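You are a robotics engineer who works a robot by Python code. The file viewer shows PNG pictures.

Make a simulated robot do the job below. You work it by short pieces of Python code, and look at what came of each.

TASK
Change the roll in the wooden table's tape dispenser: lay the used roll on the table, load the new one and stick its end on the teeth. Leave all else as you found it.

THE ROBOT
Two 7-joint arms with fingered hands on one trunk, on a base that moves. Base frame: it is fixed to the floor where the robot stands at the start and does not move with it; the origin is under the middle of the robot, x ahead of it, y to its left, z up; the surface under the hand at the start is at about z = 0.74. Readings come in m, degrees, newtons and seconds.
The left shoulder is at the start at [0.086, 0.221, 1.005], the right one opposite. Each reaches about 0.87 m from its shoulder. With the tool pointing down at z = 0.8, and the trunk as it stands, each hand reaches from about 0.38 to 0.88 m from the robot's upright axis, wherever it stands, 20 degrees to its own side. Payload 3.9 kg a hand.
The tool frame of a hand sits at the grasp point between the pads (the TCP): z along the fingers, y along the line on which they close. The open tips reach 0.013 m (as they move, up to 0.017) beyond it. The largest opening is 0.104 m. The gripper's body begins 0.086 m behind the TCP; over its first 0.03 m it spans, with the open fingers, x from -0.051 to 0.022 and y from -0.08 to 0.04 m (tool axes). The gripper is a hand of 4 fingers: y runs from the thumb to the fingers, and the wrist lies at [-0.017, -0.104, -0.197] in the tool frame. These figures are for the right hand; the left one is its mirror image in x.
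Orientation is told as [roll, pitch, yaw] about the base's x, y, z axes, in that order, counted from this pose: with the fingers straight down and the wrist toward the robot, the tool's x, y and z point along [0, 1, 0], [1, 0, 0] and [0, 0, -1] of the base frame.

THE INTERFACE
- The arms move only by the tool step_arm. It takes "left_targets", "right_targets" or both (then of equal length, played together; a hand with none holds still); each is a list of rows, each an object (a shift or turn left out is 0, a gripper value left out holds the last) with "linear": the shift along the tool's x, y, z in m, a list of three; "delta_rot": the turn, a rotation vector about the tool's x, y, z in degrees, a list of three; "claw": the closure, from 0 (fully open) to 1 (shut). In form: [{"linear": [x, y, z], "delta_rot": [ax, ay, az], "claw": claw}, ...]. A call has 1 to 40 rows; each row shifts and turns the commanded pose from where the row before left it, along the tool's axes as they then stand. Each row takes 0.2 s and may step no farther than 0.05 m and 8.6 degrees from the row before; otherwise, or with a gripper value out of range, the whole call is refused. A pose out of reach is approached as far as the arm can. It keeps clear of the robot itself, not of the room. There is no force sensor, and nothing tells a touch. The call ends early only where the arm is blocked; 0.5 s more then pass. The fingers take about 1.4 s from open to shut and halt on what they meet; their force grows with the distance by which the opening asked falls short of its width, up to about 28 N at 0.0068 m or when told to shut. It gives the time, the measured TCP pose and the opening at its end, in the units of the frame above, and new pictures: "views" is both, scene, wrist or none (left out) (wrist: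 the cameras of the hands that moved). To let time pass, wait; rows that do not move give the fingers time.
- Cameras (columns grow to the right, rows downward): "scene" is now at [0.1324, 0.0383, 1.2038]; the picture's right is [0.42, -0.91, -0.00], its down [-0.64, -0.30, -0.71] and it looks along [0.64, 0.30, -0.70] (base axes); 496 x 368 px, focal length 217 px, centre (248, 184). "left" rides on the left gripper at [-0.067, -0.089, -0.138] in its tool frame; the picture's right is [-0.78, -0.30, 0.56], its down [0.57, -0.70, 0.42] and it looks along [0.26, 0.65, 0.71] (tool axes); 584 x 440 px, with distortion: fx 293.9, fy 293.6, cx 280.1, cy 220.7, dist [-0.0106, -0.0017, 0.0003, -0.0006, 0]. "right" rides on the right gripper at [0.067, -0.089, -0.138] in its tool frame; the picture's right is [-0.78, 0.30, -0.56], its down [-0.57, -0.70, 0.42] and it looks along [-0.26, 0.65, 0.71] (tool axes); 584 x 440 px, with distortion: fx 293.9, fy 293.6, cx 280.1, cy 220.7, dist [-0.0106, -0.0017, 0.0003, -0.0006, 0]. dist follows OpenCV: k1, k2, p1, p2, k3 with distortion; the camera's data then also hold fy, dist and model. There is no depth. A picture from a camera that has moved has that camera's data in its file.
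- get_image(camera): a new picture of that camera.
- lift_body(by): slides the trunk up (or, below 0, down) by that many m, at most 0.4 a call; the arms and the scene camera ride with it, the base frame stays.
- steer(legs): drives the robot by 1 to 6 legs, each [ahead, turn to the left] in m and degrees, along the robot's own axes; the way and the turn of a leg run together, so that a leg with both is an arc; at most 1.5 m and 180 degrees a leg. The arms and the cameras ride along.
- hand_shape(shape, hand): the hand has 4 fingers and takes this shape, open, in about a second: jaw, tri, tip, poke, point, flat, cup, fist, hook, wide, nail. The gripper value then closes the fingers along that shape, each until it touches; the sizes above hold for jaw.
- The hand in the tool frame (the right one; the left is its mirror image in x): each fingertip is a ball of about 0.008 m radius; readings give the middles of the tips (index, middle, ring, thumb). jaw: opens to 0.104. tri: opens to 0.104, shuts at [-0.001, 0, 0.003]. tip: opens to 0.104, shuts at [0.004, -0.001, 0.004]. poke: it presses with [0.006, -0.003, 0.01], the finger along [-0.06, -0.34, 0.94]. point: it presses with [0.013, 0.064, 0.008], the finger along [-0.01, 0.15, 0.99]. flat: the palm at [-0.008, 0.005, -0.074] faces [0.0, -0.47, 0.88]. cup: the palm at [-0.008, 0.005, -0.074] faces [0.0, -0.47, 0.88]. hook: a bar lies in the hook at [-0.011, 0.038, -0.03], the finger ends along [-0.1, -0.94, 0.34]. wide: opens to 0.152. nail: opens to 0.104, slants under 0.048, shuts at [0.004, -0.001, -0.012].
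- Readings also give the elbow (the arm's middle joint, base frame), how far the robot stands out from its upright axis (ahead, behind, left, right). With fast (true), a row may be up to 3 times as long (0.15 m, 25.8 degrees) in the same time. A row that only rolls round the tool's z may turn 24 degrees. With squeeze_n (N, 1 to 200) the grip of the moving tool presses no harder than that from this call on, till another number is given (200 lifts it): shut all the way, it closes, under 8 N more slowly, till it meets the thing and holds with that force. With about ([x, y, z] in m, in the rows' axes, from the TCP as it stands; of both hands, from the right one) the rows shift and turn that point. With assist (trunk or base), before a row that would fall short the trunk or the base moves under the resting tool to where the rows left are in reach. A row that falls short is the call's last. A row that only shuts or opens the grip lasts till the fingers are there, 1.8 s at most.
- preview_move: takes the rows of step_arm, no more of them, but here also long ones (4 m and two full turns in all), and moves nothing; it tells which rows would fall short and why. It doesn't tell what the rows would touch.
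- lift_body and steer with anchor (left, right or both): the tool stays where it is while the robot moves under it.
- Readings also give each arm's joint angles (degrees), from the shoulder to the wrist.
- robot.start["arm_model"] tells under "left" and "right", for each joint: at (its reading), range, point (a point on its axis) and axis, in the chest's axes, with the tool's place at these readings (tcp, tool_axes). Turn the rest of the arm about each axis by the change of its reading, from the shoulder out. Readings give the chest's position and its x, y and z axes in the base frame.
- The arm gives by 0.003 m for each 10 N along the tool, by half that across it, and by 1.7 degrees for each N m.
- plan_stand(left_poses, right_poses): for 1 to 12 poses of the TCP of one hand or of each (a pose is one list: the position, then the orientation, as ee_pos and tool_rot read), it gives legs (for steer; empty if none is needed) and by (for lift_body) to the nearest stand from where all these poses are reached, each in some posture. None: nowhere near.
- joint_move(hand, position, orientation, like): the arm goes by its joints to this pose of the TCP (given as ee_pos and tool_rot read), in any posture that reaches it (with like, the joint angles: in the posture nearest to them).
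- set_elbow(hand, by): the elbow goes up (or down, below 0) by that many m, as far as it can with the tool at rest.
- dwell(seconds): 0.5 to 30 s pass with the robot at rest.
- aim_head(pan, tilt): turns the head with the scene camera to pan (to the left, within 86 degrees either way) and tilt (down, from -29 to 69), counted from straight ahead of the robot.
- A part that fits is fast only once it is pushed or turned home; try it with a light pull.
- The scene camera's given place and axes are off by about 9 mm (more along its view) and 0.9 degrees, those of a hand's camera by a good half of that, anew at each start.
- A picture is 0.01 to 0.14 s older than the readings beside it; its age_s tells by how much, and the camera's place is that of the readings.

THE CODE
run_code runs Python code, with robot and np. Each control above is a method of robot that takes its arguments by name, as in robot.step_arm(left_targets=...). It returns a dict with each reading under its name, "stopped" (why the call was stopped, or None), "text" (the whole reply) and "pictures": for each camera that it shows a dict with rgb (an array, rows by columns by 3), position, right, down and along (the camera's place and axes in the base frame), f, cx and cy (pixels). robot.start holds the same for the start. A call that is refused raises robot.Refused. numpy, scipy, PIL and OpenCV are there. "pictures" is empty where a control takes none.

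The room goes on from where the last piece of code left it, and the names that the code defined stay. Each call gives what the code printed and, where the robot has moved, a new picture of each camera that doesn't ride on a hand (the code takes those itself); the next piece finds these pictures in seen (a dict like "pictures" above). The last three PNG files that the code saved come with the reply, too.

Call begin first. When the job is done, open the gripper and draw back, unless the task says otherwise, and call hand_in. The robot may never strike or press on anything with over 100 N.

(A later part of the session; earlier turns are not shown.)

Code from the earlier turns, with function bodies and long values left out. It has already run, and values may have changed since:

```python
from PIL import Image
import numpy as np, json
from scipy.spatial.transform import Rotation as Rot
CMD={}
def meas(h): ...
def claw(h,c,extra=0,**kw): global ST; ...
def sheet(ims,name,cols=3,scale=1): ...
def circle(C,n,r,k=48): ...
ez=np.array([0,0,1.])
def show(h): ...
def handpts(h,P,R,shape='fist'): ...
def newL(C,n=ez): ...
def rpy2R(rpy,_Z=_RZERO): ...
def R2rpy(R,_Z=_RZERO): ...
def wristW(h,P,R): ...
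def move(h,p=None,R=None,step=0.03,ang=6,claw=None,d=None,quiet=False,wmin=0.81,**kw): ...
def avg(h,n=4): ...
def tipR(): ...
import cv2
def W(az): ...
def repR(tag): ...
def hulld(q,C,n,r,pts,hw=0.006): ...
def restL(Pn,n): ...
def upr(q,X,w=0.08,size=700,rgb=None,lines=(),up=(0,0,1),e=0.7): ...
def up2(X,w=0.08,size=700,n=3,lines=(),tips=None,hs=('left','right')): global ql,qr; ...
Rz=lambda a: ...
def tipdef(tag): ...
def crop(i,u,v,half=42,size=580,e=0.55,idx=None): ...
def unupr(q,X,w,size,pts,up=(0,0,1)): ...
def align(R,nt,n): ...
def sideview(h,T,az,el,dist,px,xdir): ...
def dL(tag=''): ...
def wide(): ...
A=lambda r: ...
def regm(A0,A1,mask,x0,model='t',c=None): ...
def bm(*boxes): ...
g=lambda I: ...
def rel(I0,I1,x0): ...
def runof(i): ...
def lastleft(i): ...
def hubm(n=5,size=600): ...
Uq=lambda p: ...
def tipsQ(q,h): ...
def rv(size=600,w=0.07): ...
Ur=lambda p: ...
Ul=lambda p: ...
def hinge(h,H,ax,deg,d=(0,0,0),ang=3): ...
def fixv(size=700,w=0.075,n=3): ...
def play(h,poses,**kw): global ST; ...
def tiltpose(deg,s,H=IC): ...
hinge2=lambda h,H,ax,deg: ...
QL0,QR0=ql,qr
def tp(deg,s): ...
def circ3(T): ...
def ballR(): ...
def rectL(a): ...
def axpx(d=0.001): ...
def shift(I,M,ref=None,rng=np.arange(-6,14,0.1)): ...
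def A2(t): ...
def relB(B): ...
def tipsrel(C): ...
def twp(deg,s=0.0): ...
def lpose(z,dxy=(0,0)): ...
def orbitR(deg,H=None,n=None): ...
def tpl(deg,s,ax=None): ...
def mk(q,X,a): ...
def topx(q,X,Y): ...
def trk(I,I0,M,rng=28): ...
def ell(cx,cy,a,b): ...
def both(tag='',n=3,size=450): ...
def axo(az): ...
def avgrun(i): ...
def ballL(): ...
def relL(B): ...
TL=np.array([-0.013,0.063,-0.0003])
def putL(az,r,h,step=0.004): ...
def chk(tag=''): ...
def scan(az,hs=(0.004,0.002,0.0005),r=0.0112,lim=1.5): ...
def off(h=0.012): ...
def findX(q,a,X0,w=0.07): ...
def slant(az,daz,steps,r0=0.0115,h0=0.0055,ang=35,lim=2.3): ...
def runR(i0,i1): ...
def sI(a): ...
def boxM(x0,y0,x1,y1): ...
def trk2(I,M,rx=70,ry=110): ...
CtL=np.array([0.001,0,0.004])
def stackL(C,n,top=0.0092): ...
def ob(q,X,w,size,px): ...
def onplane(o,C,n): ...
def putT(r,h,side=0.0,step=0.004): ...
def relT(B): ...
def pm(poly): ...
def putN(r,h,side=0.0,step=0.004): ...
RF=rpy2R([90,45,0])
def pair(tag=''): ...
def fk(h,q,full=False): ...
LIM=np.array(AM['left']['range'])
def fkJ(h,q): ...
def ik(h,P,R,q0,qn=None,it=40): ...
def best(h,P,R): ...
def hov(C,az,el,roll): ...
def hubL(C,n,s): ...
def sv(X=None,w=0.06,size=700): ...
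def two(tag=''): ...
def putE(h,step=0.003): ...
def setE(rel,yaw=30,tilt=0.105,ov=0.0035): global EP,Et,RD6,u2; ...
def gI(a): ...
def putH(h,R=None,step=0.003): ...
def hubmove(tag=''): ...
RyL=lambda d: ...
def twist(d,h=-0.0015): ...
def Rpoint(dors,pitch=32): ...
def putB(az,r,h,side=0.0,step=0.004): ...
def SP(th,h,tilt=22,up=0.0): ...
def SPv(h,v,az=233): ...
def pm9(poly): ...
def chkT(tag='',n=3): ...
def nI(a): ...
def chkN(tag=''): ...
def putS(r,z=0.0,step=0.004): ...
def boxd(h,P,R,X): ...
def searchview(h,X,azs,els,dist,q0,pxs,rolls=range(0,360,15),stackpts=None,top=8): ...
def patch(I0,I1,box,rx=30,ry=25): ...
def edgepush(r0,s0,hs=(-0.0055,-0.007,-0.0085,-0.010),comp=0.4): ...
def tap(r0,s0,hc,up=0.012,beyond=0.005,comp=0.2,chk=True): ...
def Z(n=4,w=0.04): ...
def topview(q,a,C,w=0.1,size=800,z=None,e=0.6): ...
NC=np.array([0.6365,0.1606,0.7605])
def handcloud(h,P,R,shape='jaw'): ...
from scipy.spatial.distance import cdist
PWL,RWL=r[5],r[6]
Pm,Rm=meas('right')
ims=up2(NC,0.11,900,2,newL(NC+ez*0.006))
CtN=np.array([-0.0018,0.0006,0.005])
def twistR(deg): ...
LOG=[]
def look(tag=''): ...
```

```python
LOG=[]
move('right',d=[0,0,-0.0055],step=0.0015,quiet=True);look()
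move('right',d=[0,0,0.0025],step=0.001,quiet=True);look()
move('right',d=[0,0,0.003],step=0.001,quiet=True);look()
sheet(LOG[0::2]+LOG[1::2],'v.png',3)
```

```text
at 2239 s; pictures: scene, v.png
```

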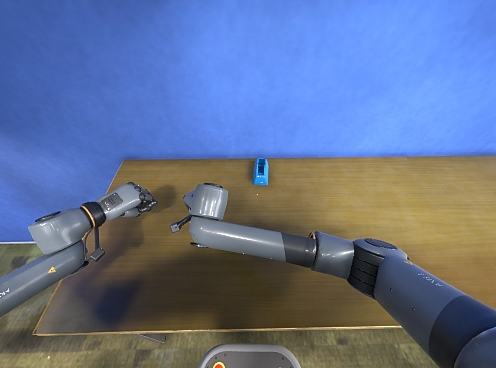

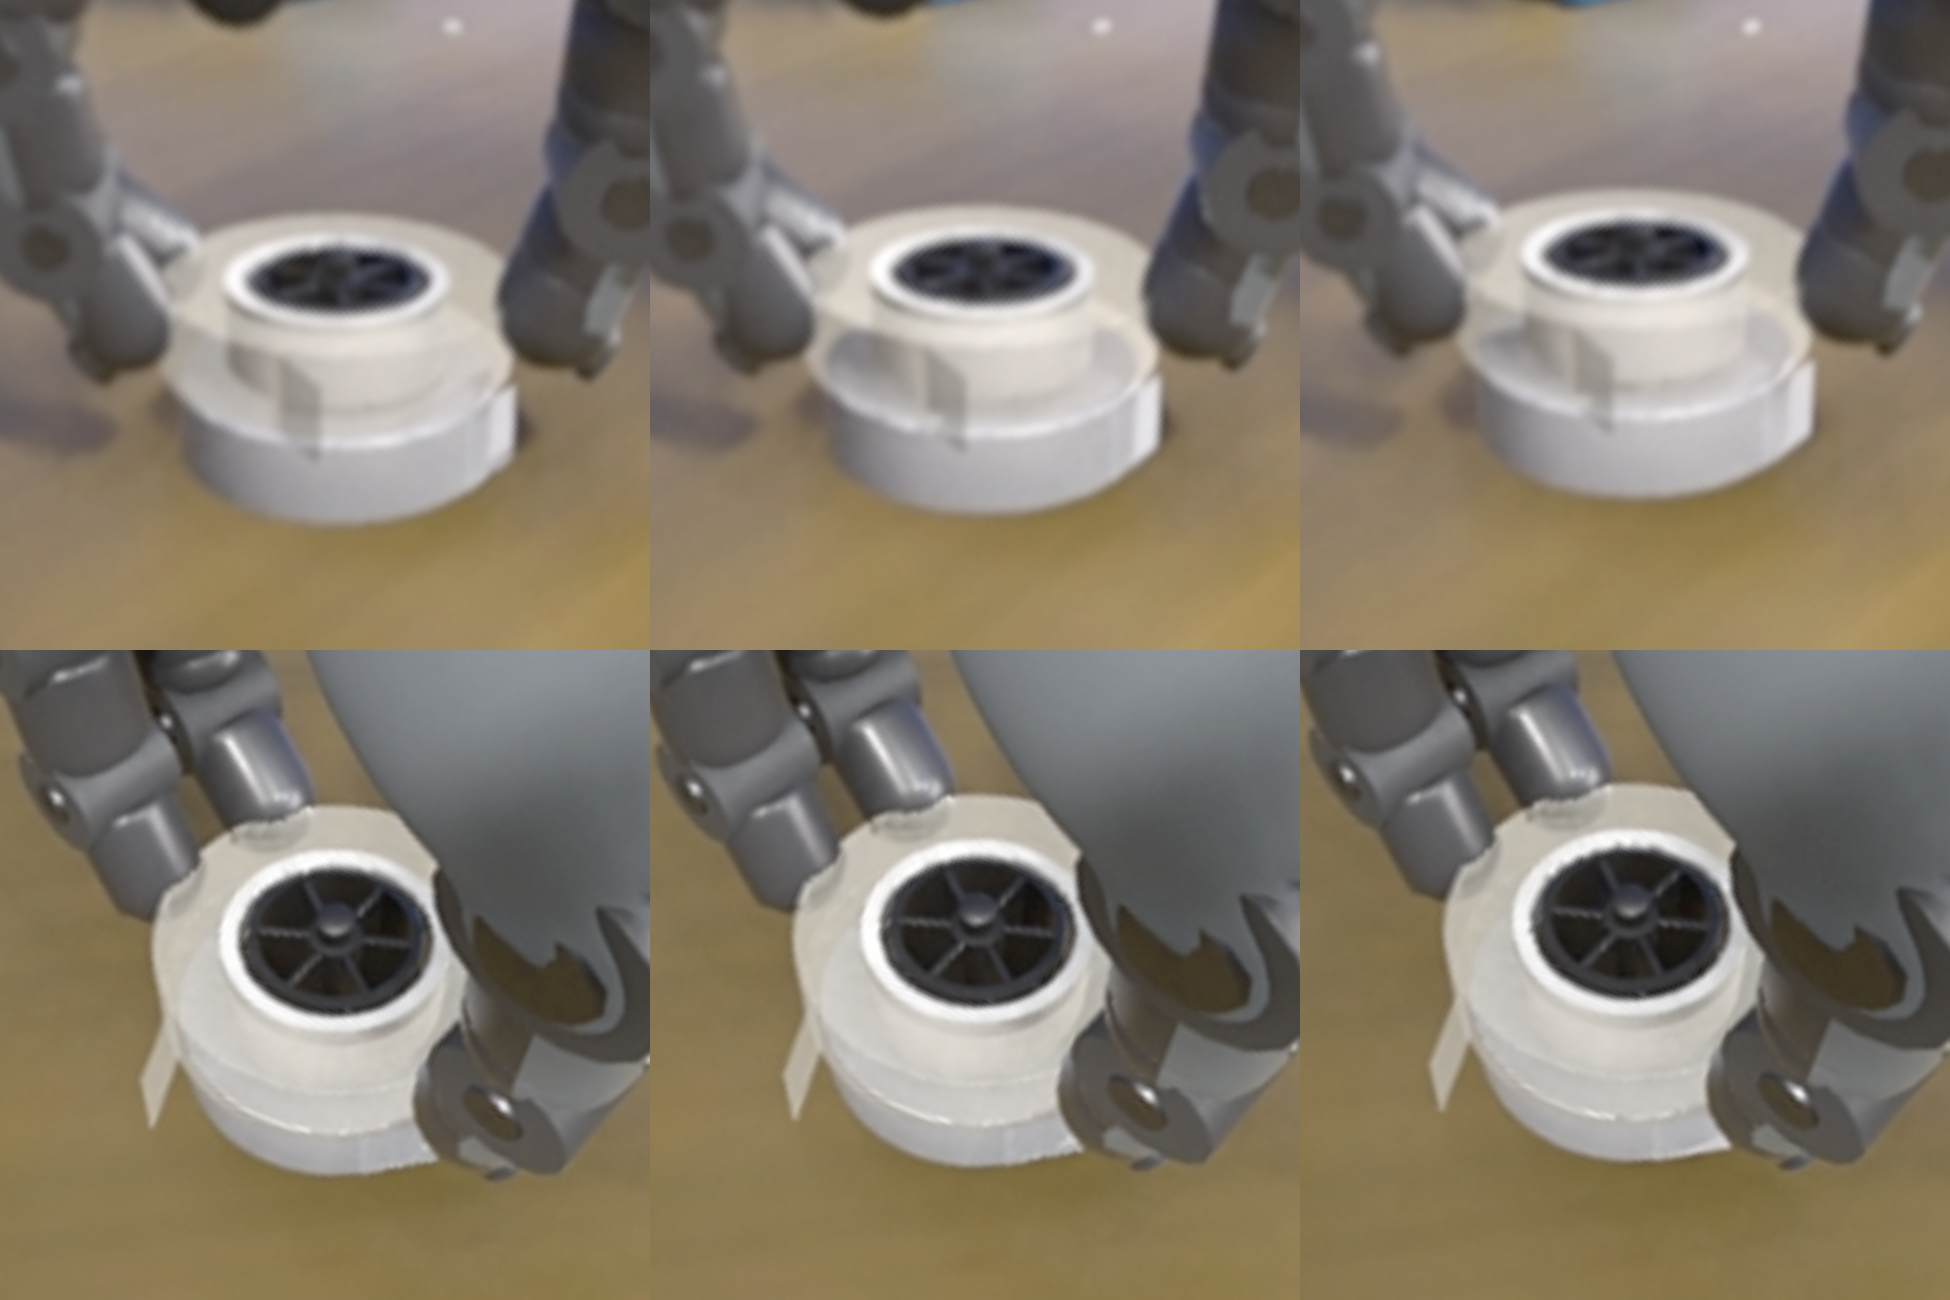

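```python
LOG=[];look();ST=robot.dwell(seconds=6);look()
sheet(LOG[0::2]+LOG[1::2],'v.png',2)
Rx=lambda d:Rot.from_rotvec([np.radians(d),0,0]).as_matrix()
RLF=rpy2R([-90,-45,0])
for tilt in(25,35,45):
  for C in([0.70,-0.03,0.90],[0.68,0.0,0.93],[0.68,0.03,0.96],[0.66,0.03,1.0]):
    for spin in (0,25):
        Q=Rx(tilt)@Rot.from_rotvec([0,np.radians(spin),0]).as_matrix()
        R=Q@RF;P=np.array(C)-R@CtN
        q,e,pts=ik('right',P,R,[40,40,-60,100,0,-20,0],qn=[35,45,-50,100,0,0,0])
        RL_=Q@RLF;PL_=np.array(C)+R[:,2]*0.0125-RL_@CtL
        ql_,el_,ptl=ik('left',PL_,RL_,[41,37,-65,107,0,-20,0],qn=[35,45,-50,100,0,0,0])
        print(tilt,C,spin,'R e %.3f'%e,np.round(q),'wrist z %.3f elbow z %.3f'%(wristW('right',P,R)[2],pts[3][2]),'| L e %.3f'%el_,np.round(ql_))
print(LIM.T)
```

```text
25 [0.7, -0.03, 0.9] 0 R e 0.000 [  18.   41.  -43.   85.  -26.   34. -155.] wrist z 0.872 elbow z 0.933 | L e 0.000 [ 36.  50. -63.  96.  22.  24.  73.]
25 [0.7, -0.03, 0.9] 25 R e 0.000 [  27.   45.  -47.   79.  -34.   47. -124.] wrist z 0.899 elbow z 0.963 | L e 0.000 [ 26.  48. -49. 111.  55.  -8.  56.]
25 [0.68, 0.0, 0.93] 0 R e 0.000 [  17.   41.  -42.   93.  -33.   28. -149.] wrist z 0.902 elbow z 0.932 | L e 0.000 [ 33.  58. -60. 104.  22.  23.  75.]
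25 [0.68, 0.0, 0.93] 25 R e 0.000 [  26.   46.  -47.   88.  -38.   41. -117.] wrist z 0.929 elbow z 0.966 | L e 0.000 [ 24.  57. -46. 119.  56.  -8.  59.]
25 [0.68, 0.03, 0.96] 0 R e 0.000 [  20.   40.  -43.   95.  -39.   23. -141.] wrist z 0.932 elbow z 0.934 | L e 0.000 [ 32.  64. -57. 107.  19.  25.  82.]
25 [0.68, 0.03, 0.96] 25 R e 0.000 [  29.   45.  -47.   91.  -43.   38. -110.] wrist z 0.959 elbow z 0.969 | L e 0.000 [ 27.  66. -45. 123.  69.  -5.  54.]
25 [0.66, 0.03, 1.0] 0 R e 0.000 [  19.   44.  -42.  104.  -45.   20. -130.] wrist z 0.972 elbow z 0.948 | L e 0.000 [ 31.  70. -54. 116.  24.  21.  81.]
25 [0.66, 0.03, 1.0] 25 R e 0.000 [  28.   49.  -44.   99.  -46.   35. -102.] wrist z 0.999 elbow z 0.983 | L e 0.000 [ 23.  69. -38. 129.  59.  -9.  66.]
35 [0.7, -0.03, 0.9] 0 R e 0.000 [  17.   35.  -43.   80.  -16.   40. -164.] wrist z 0.836 elbow z 0.917 | L e 0.000 [ 43.  56. -69. 101.  24.  15.  72.]
35 [0.7, -0.03, 0.9] 25 R e 0.000 [  25.   40.  -48.   75.  -23.   51. -133.] wrist z 0.860 elbow z 0.945 | L e 0.000 [ 28.  48. -48. 113.  44. -19.  63.]
35 [0.68, 0.0, 0.93] 0 R e 0.000 [  14.   35.  -42.   89.  -20.   33. -160.] wrist z 0.866 elbow z 0.912 | L e 0.000 [ 40.  64. -66. 109.  21.  15.  78.]
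35 [0.68, 0.0, 0.93] 25 R e 0.000 [  23.   41.  -47.   84.  -27.   44. -129.] wrist z 0.890 elbow z 0.945 | L e 0.000 [ 26.  57. -44. 121.  48. -19.  64.]
35 [0.68, 0.03, 0.96] 0 R e 0.000 [  16.   33.  -42.   92.  -26.   28. -155.] wrist z 0.896 elbow z 0.910 | L e 0.000 [ 38.  69. -61. 109.  10.  19.  91.]
35 [0.68, 0.03, 0.96] 25 R e 0.000 [  25.   40.  -47.   88.  -30.   39. -123.] wrist z 0.920 elbow z 0.946 | L e 0.000 [ 26.  64. -40. 125.  59. -19.  59.]
35 [0.66, 0.03, 1.0] 0 R e 0.000 [  39.   58.  -55.  105. -161.  -20.   11.] wrist z 0.936 elbow z 1.038 | L e 0.000 [ 40.  75. -60. 117.  14.  16.  91.]
35 [0.66, 0.03, 1.0] 25 R e 0.000 [  24.   44.  -44.   97.  -34.   36. -116.] wrist z 0.960 elbow z 0.956 | L e 0.000 [ 25.  68. -35. 131.  58. -22.  65.]
45 [0.7, -0.03, 0.9] 0 R e 0.001 [  17.   30.  -44.   75.   -7.   46. -170.] wrist z 0.802 elbow z 0.904 | L e 0.000 [ 58.  62. -80. 111.  63.   4.  40.]
45 [0.7, -0.03, 0.9] 25 R e 0.000 [  25.   35.  -49.   69.  -14.   57. -141.] wrist z 0.823 elbow z 0.930 | L e 0.000 [ 32.  48. -48. 115.  41. -31.  63.]
45 [0.68, 0.0, 0.93] 0 R e 0.000 [  33.   47.  -55.   84. -161.  -41.    7.] wrist z 0.832 elbow z 0.984 | L e 0.000 [ 57.  70. -79. 116.  43.   6.  61.]
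45 [0.68, 0.0, 0.93] 25 R e 0.000 [  22.   36.  -48.   80.  -17.   49. -138.] wrist z 0.853 elbow z 0.928 | L e 0.000 [ 29.  55. -43. 123.  46. -32.  63.]
45 [0.68, 0.03, 0.96] 0 R e 0.000 [  35.   46.  -54.   89. -161.  -34.    7.] wrist z 0.862 elbow z 0.986 | L e 0.000 [ 52.  74. -73. 111.   6.  14.  98.]
45 [0.68, 0.03, 0.96] 25 R e 0.000 [  24.   35.  -47.   84.  -19.   44. -134.] wrist z 0.883 elbow z 0.928 | L e 0.000 [ 29.  62. -38. 126.  55. -33.  60.]
45 [0.66, 0.03, 1.0] 0 R e 0.000 [  34.   51.  -53.   98. -157.  -29.    5.] wrist z 0.902 elbow z 1.002 | L e 0.000 [ 34.  71. -36. 127.  97. -23.  11.]
45 [0.66, 0.03, 1.0] 25 R e 0.000 [  21.   38.  -45.   94.  -23.   39. -129.] wrist z 0.923 elbow z 0.933 | L e 0.000 [ 28.  64. -33. 132.  57. -37.  63.]
[[ -66.  -23. -147.    2. -164. -115. -172.]
 [ 170.  147.  147.  144.  164.  115.  172.]]
at 2245 s; pictures: scene, v.png
```

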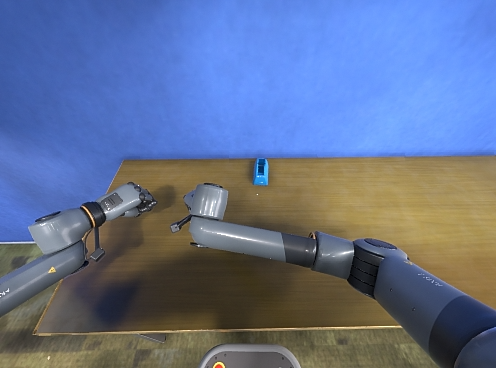

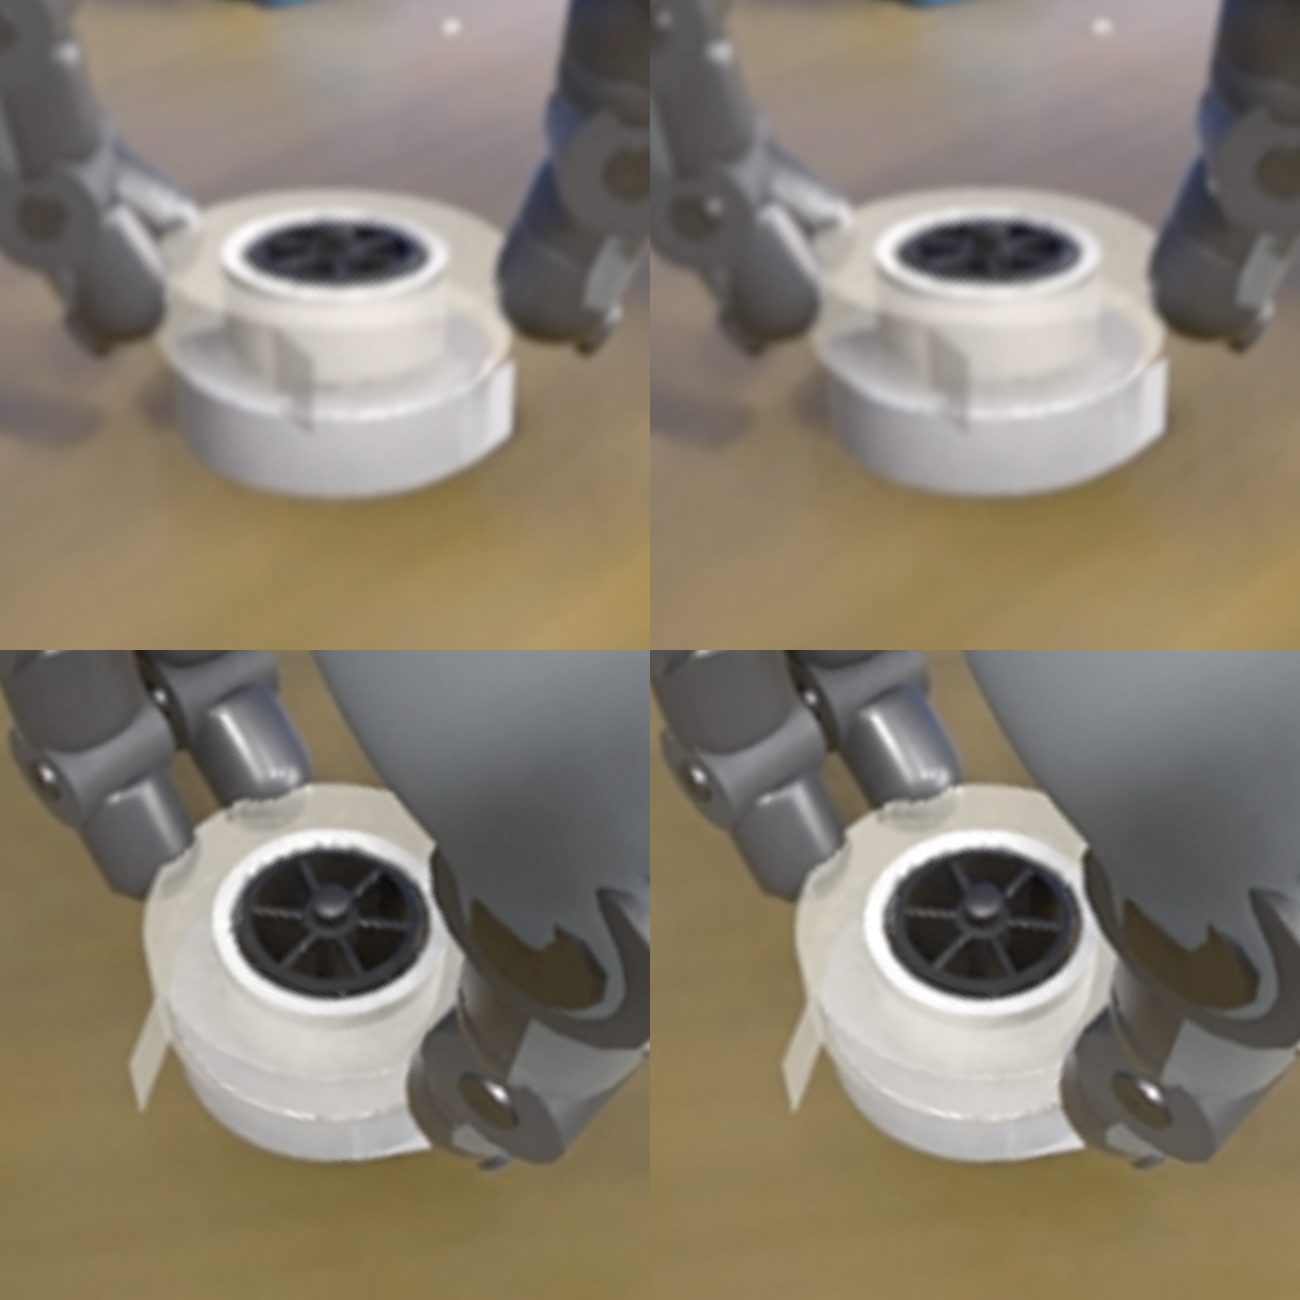

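```python
LOG=[]
Z0=CMD['right'][0][2]-0.006  # cmd height at pick
print(Z0)
def zR(dz,step=0.0015): 
    P=CMD['right'][0].copy();P[2]=Z0+dz;move('right',P,step=step,quiet=True)
zR(-0.002);look()
twistR(-7);look()
zR(0.005);look()
sheet(LOG[0::2]+LOG[1::2],'v.png',3)
```

```text
0.7645
at 2249 s; pictures: scene, v.png
```

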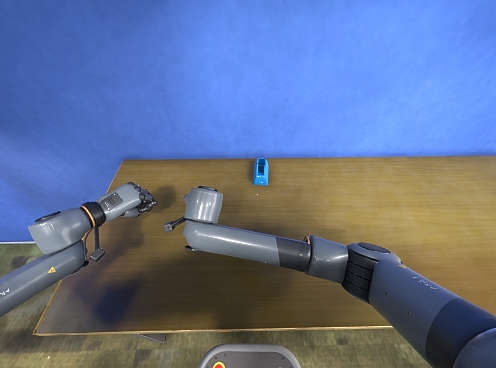

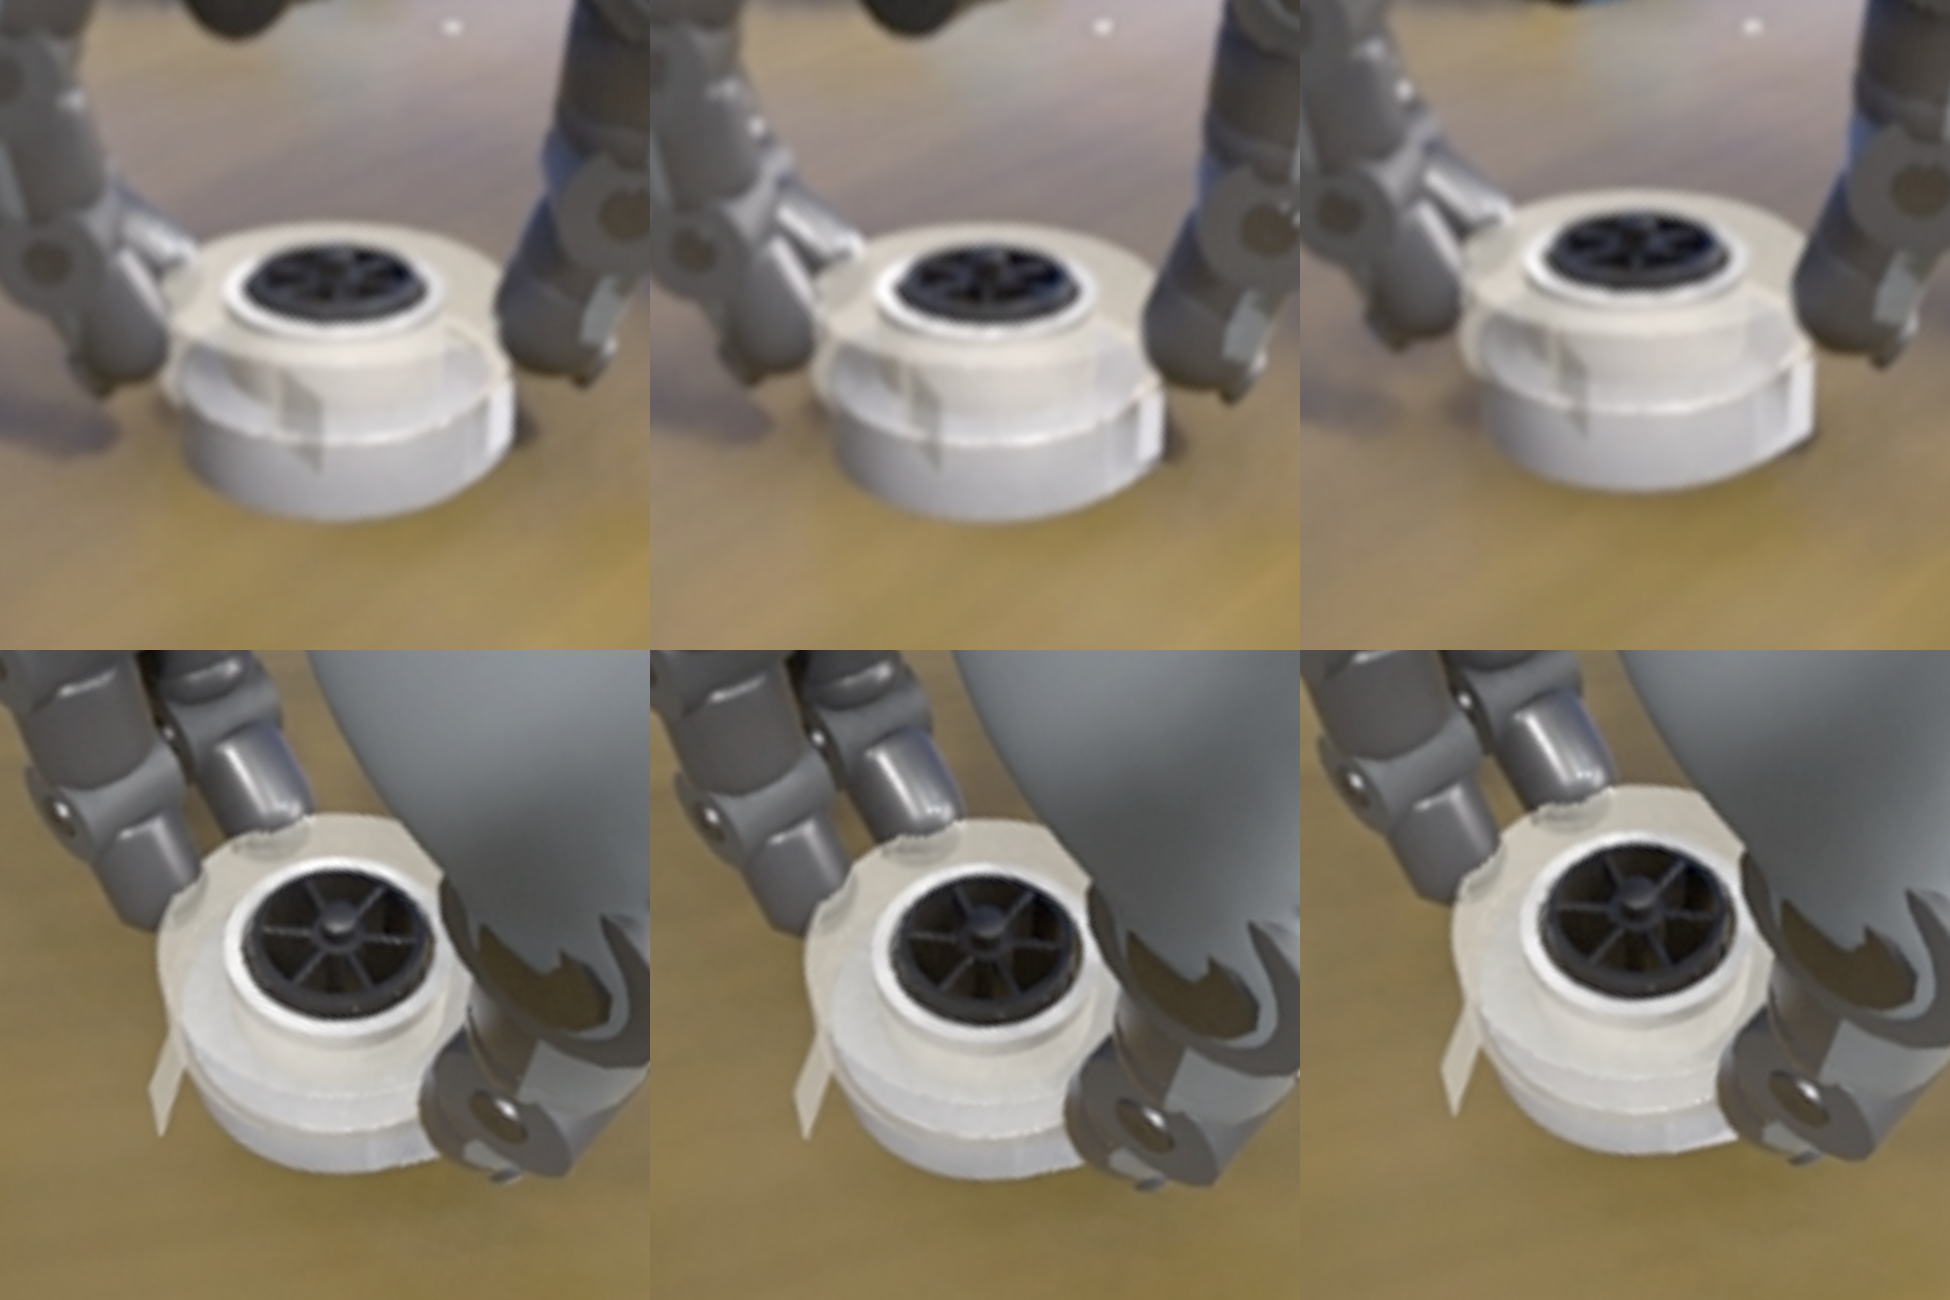

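```python
from scipy.spatial.transform import Slerp
def simpath(h,wps,n=12,verbose=True):
    P,R=CMD[h];q=np.array(ST[h+'_joint angles'],float);worst=999;out=[]
    for P1,R1 in wps:
        R1=rpy2R(R1) if np.ndim(R1)==1 else R1;P1=np.array(P1,float);rv=Rot.from_matrix(R.T@R1).as_rotvec();mw=9;me=9;jump=0;emax=0;low=9
        for t in np.linspace(0,1,n+1)[1:]:
            Pt=P+(P1-P)*t;Rt=R@Rot.from_rotvec(rv*t).as_matrix()
            q1,e,pts=ik(h,Pt,Rt,q,qn=q,it=15);jump=max(jump,np.abs(q1-q).max());q=q1;emax=max(emax,e)
            mw=min(mw,wristW(h,Pt,Rt)[2]);me=min(me,pts[3][2]);low=min(low,handpts(h,Pt,Rt,'jaw')[:,2].min())
        if verbose: print(np.round(P1,3),np.round(R2rpy(R1)),'q',np.round(q),'e %.3f jump %.0f wrist %.3f elbow %.3f low %.3f'%(emax,jump,mw,me,low))
        P,R=P1,R1
QT=Rx(35)@Rot.from_rotvec([0,np.radians(25),0]).as_matrix()
RU=QT@RF;CU=np.array([0.68,-0.02,0.905]);PU=CU-RU@CtN
R0=CMD['right'][1]
wps=[([0.636,0.16,0.785],R0),([0.65,-0.12,0.785],R0),([0.65,-0.16,0.83],[45,20,15]),([0.68,-0.08,0.86],RF),(PU,RU)]
simpath('right',wps)
print()
wps2=[([0.636,0.16,0.785],R0),([0.66,0.0,0.785],R0),([0.68,-0.02,0.84],[0,-70,70]),(PU,Rx(35)@rpy2R([0,-90,90]))]
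simpath('right',wps2)
```

```text
[0.636 0.16  0.785] [ 0.  0. 25.] q [ 44.  10. -68.  92.  13. -74.  58.] e 0.000 jump 0 wrist 0.968 elbow 0.941 low 0.757
[ 0.65  -0.12   0.785] [ 0.  0. 25.] q [ 24.  55. -51. 120.  28. -58.  43.] e 0.000 jump 4 wrist 0.982 elbow 0.940 low 0.771
[ 0.65 -0.16  0.83] [45. 20. 15.] q [ 25.  64. -36. 108.  94. -54.  37.] e 0.000 jump 6 wrist 0.985 elbow 0.995 low 0.761
[ 0.68 -0.08  0.86] [90. 45. -0.] q [ 19.  60. -39. 112.  96. -27.  85.] e 0.000 jump 6 wrist 0.922 elbow 1.005 low 0.760
[ 0.681 -0.025  0.903] [154.  50.  58.] q [ 22.  43. -32.  93. 138. -46.  73.] e 0.000 jump 6 wrist 0.865 elbow 0.952 low 0.755

[0.636 0.16  0.785] [ 0.  0. 25.] q [ 44.  10. -68.  92.  13. -74.  58.] e 0.000 jump 0 wrist 0.968 elbow 0.941 low 0.757
[0.66  0.    0.785] [ 0.  0. 25.] q [ 34.  35. -59. 110.  20. -68.  49.] e 0.000 jump 2 wrist 0.982 elbow 0.941 low 0.771
[ 0.68 -0.02  0.84] [ -0. -70.  70.] q [ 25.  41. -58.  79.  11.  51.  34.] e 0.000 jump 10 wrist 0.810 elbow 0.943 low 0.755
[ 0.681 -0.025  0.903] [-180.  -55.  -90.] q [  50.    1. -110.   15.   82.  113.   48.] e 0.086 jump 36 wrist 0.705 elbow 0.924 low 0.772
at 2249 s; pictures: none, as the robot has not moved
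```

```python
CU=np.array([0.68,-0.02,0.93]);PU=CU-RU@CtN
def rview(w=0.07,size=650,n=2):
    a,q=avg('right',n);return upr(q,q['P']+q['R']@CtN,w,size,a,up=-q['R'][:,2],e=0.55)
LOG=[rview()]
move('right',[0.636,0.16,0.782],step=0.004,quiet=True)
move('right',[0.65,-0.12,0.785],step=0.015,quiet=True);LOG.append(rview())
move('right',[0.65,-0.16,0.845],[45,20,15],step=0.008,ang=3);LOG.append(rview())
move('right',[0.68,-0.08,0.88],RF,step=0.01,ang=3);LOG.append(rview())
move('right',PU,RU,step=0.01,ang=3);LOG.append(rview())
sheet(LOG,'v.png',3)
```

```text
right pos [ 0.6496 -0.1607  0.8463] rpy [44.9 19.8 14.9] gap 0.0399 err mm [-0.4 -0.7  1.3] deg 0.23 q [23.1, 62.6, -30.5, 109.5, 91.6, -57.9, 38.3] elbow [0.3182, -0.4664, 1.0275] chest z 1.1457 
right pos [ 0.6811 -0.0803  0.8814] rpy [90.  44.9  0.3] gap 0.039 err mm [ 1.1 -0.3  1.4] deg 0.32 q [13.6, 53.5, -29.3, 114.1, 88.1, -35.5, 89.2] elbow [0.2853, -0.4413, 0.9751] chest z 1.1457 
right pos [ 0.6802 -0.0265  0.9302] rpy [153.9  50.5  57.5] gap 0.039 err mm [-1.3 -1.7  2.1] deg 0.18 q [16.0, 36.0, -21.8, 98.9, 122.2, -50.9, 85.1] elbow [0.3065, -0.3797, 0.9261] chest z 1.1465
at 2266 s; pictures: scene, v.png
```

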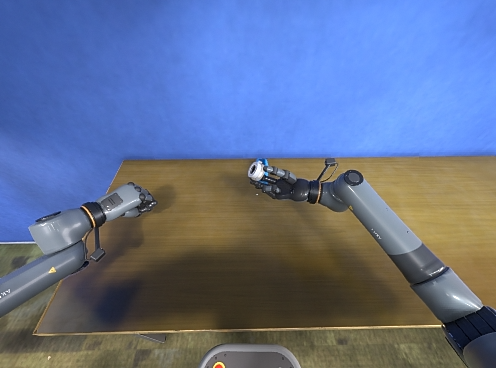

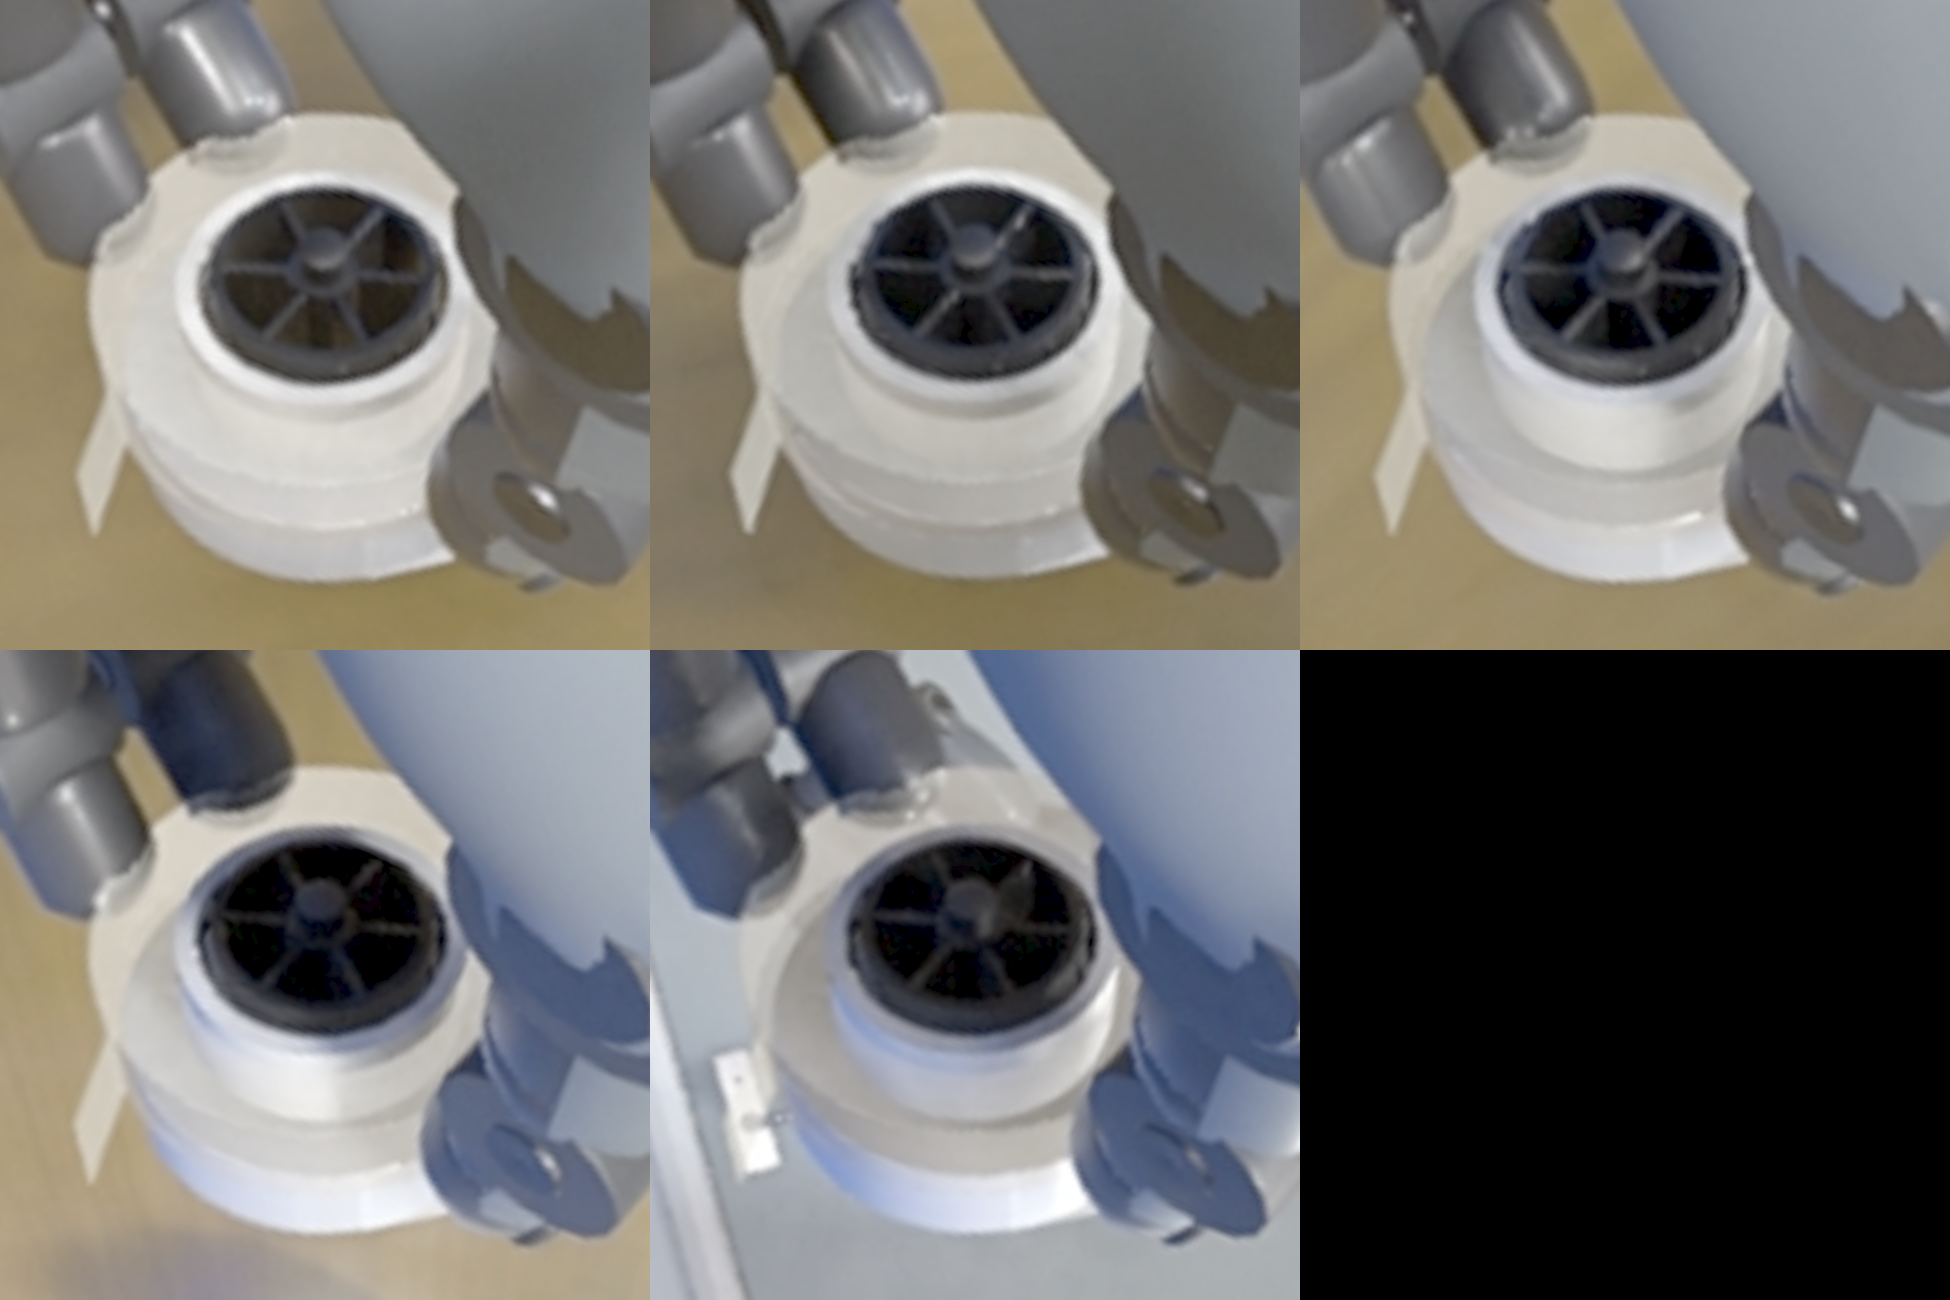

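```python
nn=RU[:,2];Cn=PU+RU@CtN
RLt=QT@RLF
Bpin=Cn+nn*(0.01825+0.007)
for spin in(0,-20,20,40):
    Rp=Rot.from_rotvec(nn*np.radians(spin)).as_matrix()@RLt
    print(spin)
    simpath('left',[([0.64,0.28,0.93],RWL),([0.66,0.16,0.98],[-45,-20,-12]),(Bpin+nn*0.05-Rp@TL,Rp),(Bpin-Rp@TL,Rp)])
    print(' clear',cdist(handcloud('left',Bpin-Rp@TL,Rp,'fist'),handcloud('right',PU,RU)).min())
```

```text
0
[0.64 0.28 0.93] [ 23. -31. -55.] q [-28.  85.  -2. 124.   1.   7.  46.] e 0.000 jump 2 wrist 0.946 elbow 1.056 low 0.782
[0.66 0.16 0.98] [-45. -20. -12.] q [ 25.  94. -50. 125.  25.   8.  96.] e 0.000 jump 6 wrist 1.045 elbow 1.130 low 0.880
[0.625 0.061 0.945] [-53. -16. -12.] q [ 21.  76. -49. 129.  23.  -4.  93.] e 0.000 jump 2 wrist 1.016 elbow 1.072 low 0.879
[0.625 0.02  0.917] [-53. -16. -12.] q [ 20.  64. -52. 126.  18. -10.  91.] e 0.000 jump 1 wrist 0.987 elbow 1.021 low 0.850
 clear 0.028348765405216508
-20
[0.64 0.28 0.93] [ 23. -31. -55.] q [-28.  85.  -2. 124.   1.   7.  46.] e 0.000 jump 2 wrist 0.946 elbow 1.056 low 0.782
[0.66 0.16 0.98] [-45. -20. -12.] q [ 25.  94. -50. 125.  25.   8.  96.] e 0.000 jump 6 wrist 1.045 elbow 1.130 low 0.880
[0.64  0.07  0.932] [-48. -32. -26.] q [ 27.  74. -57. 116.  17.  17.  82.] e 0.000 jump 2 wrist 0.979 elbow 1.069 low 0.855
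[0.64  0.029 0.903] [-48. -32. -26.] q [ 27.  65. -59. 114.  16.  12.  78.] e 0.000 jump 1 wrist 0.951 elbow 1.030 low 0.827
 clear 0.026114418031285447
20
[0.64 0.28 0.93] [ 23. -31. -55.] q [-28.  85.  -2. 124.   1.   7.  46.] e 0.000 jump 2 wrist 0.946 elbow 1.056 low 0.782
[0.66 0.16 0.98] [-45. -20. -12.] q [ 25.  94. -50. 125.  25.   8.  96.] e 0.000 jump 6 wrist 1.045 elbow 1.130 low 0.880
[0.617 0.049 0.962] [-55.   0.   0.] q [ 26.  78. -50. 138.  27. -24. 111.] e 0.000 jump 3 wrist 1.061 elbow 1.089 low 0.911
[0.617 0.008 0.934] [-55.   0.   0.] q [ 26.  66. -54. 134.  18. -30. 112.] e 0.000 jump 1 wrist 1.033 elbow 1.037 low 0.884
 clear 0.026427534775771106
40
[0.64 0.28 0.93] [ 23. -31. -55.] q [-28.  85.  -2. 124.   1.   7.  46.] e 0.000 jump 2 wrist 0.946 elbow 1.056 low 0.782
[0.66 0.16 0.98] [-45. -20. -12.] q [ 25.  94. -50. 125.  25.   8.  96.] e 0.000 jump 6 wrist 1.045 elbow 1.130 low 0.880
[0.616 0.036 0.981] [-53.  16.  12.] q [ 38.  77. -52. 142.  41. -43. 124.] e 0.001 jump 4 wrist 1.068 elbow 1.108 low 0.912
[ 0.616 -0.005  0.952] [-53.  16.  12.] q [ 39.  65. -58. 138.  31. -49. 127.] e 0.000 jump 1 wrist 1.081 elbow 1.061 low 0.884
 clear 0.027314011460439967
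at 2266 s; pictures: none, as the robot has not moved
```

```python
Rp=Rot.from_rotvec(nn*np.radians(-12)).as_matrix()@RLt
move('left',[0.64,0.28,0.93],RWL,quiet=True)
move('left',[0.66,0.17,1.0],[-45,-20,-12],quiet=True)
ST=robot.hand_shape(shape='point',hand='left')
def putB(s,off=np.zeros(3),step=0.004): move('left',Bpin+nn*s+off-Rp@TL,Rp,step=step,quiet=True)
putB(0.06,step=0.02);putB(0.02,step=0.01);show('left')
def stk2(C,n): return [(circle(C+n*o,n,0.0242),'lime') for o in(-0.00625,0.00625)]+[(circle(C+n*0.01875,n,r),'red') for r in(0.0223,0.0129)]+[(circle(C+n*0.01825,n,0.0022),'orange')]
B=ballL()
ims=up2(Cn+nn*0.02,0.1,900,3,stk2(Cn,nn)+[(np.array([B,B-nn*0.03]),'yellow')])
sheet(ims,'v.png',2)
```

```text
left pos [0.6347 0.0432 0.9181] rpy [-50.3 -25.6 -19.7] gap 0.0 err mm [ 1.2  0.9 -1.3] deg 0.21 q [24.1, 69.3, -55.4, 120.8, 22.7, 5.1, 79.7] elbow [0.3046, 0.4757, 1.0451] chest z 1.1465
at 2275 s; pictures: scene, v.png
```

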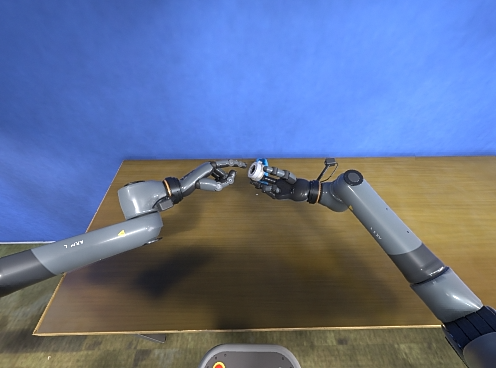

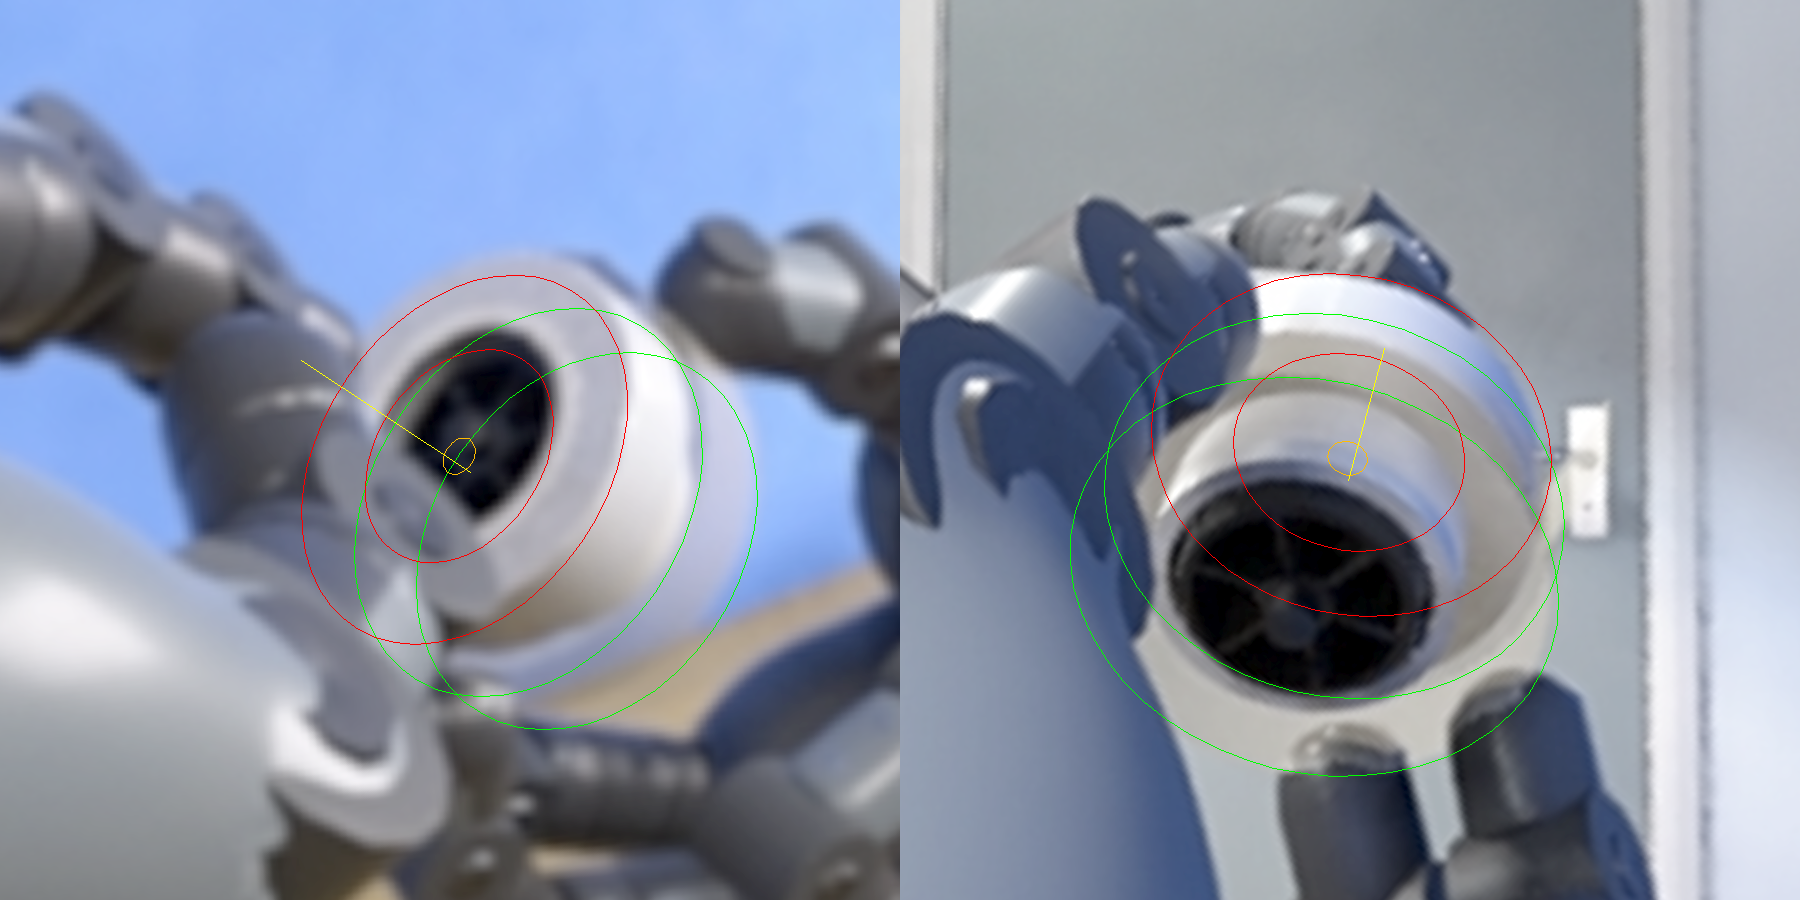

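```python
offB=np.array([0,0,0.0023])-Rp[:,1]*0.001
offB=offB-nn*(offB@nn)
def rI(n=3):
    a,q=avg('right',n);im=upr(QR0,XR0,0.05,750,a,up=-QR0['R'][:,2],e=0.45);return im
a,QR0=avg('right',4);XR0=QR0['P']+QR0['R']@CtN
im0=rI(4);G0=cv2.cvtColor(im0,cv2.COLOR_RGB2GRAY).astype(np.float32)
Image.fromarray(im0).save('v0.png')
putB(0.008,offB)
ims=up2(Cn+nn*0.02,0.1,750,3,())
sheet([ims[0],im0],'v.png',2)
```

```text
at 2276 s; pictures: scene, v0.png, v.png
```

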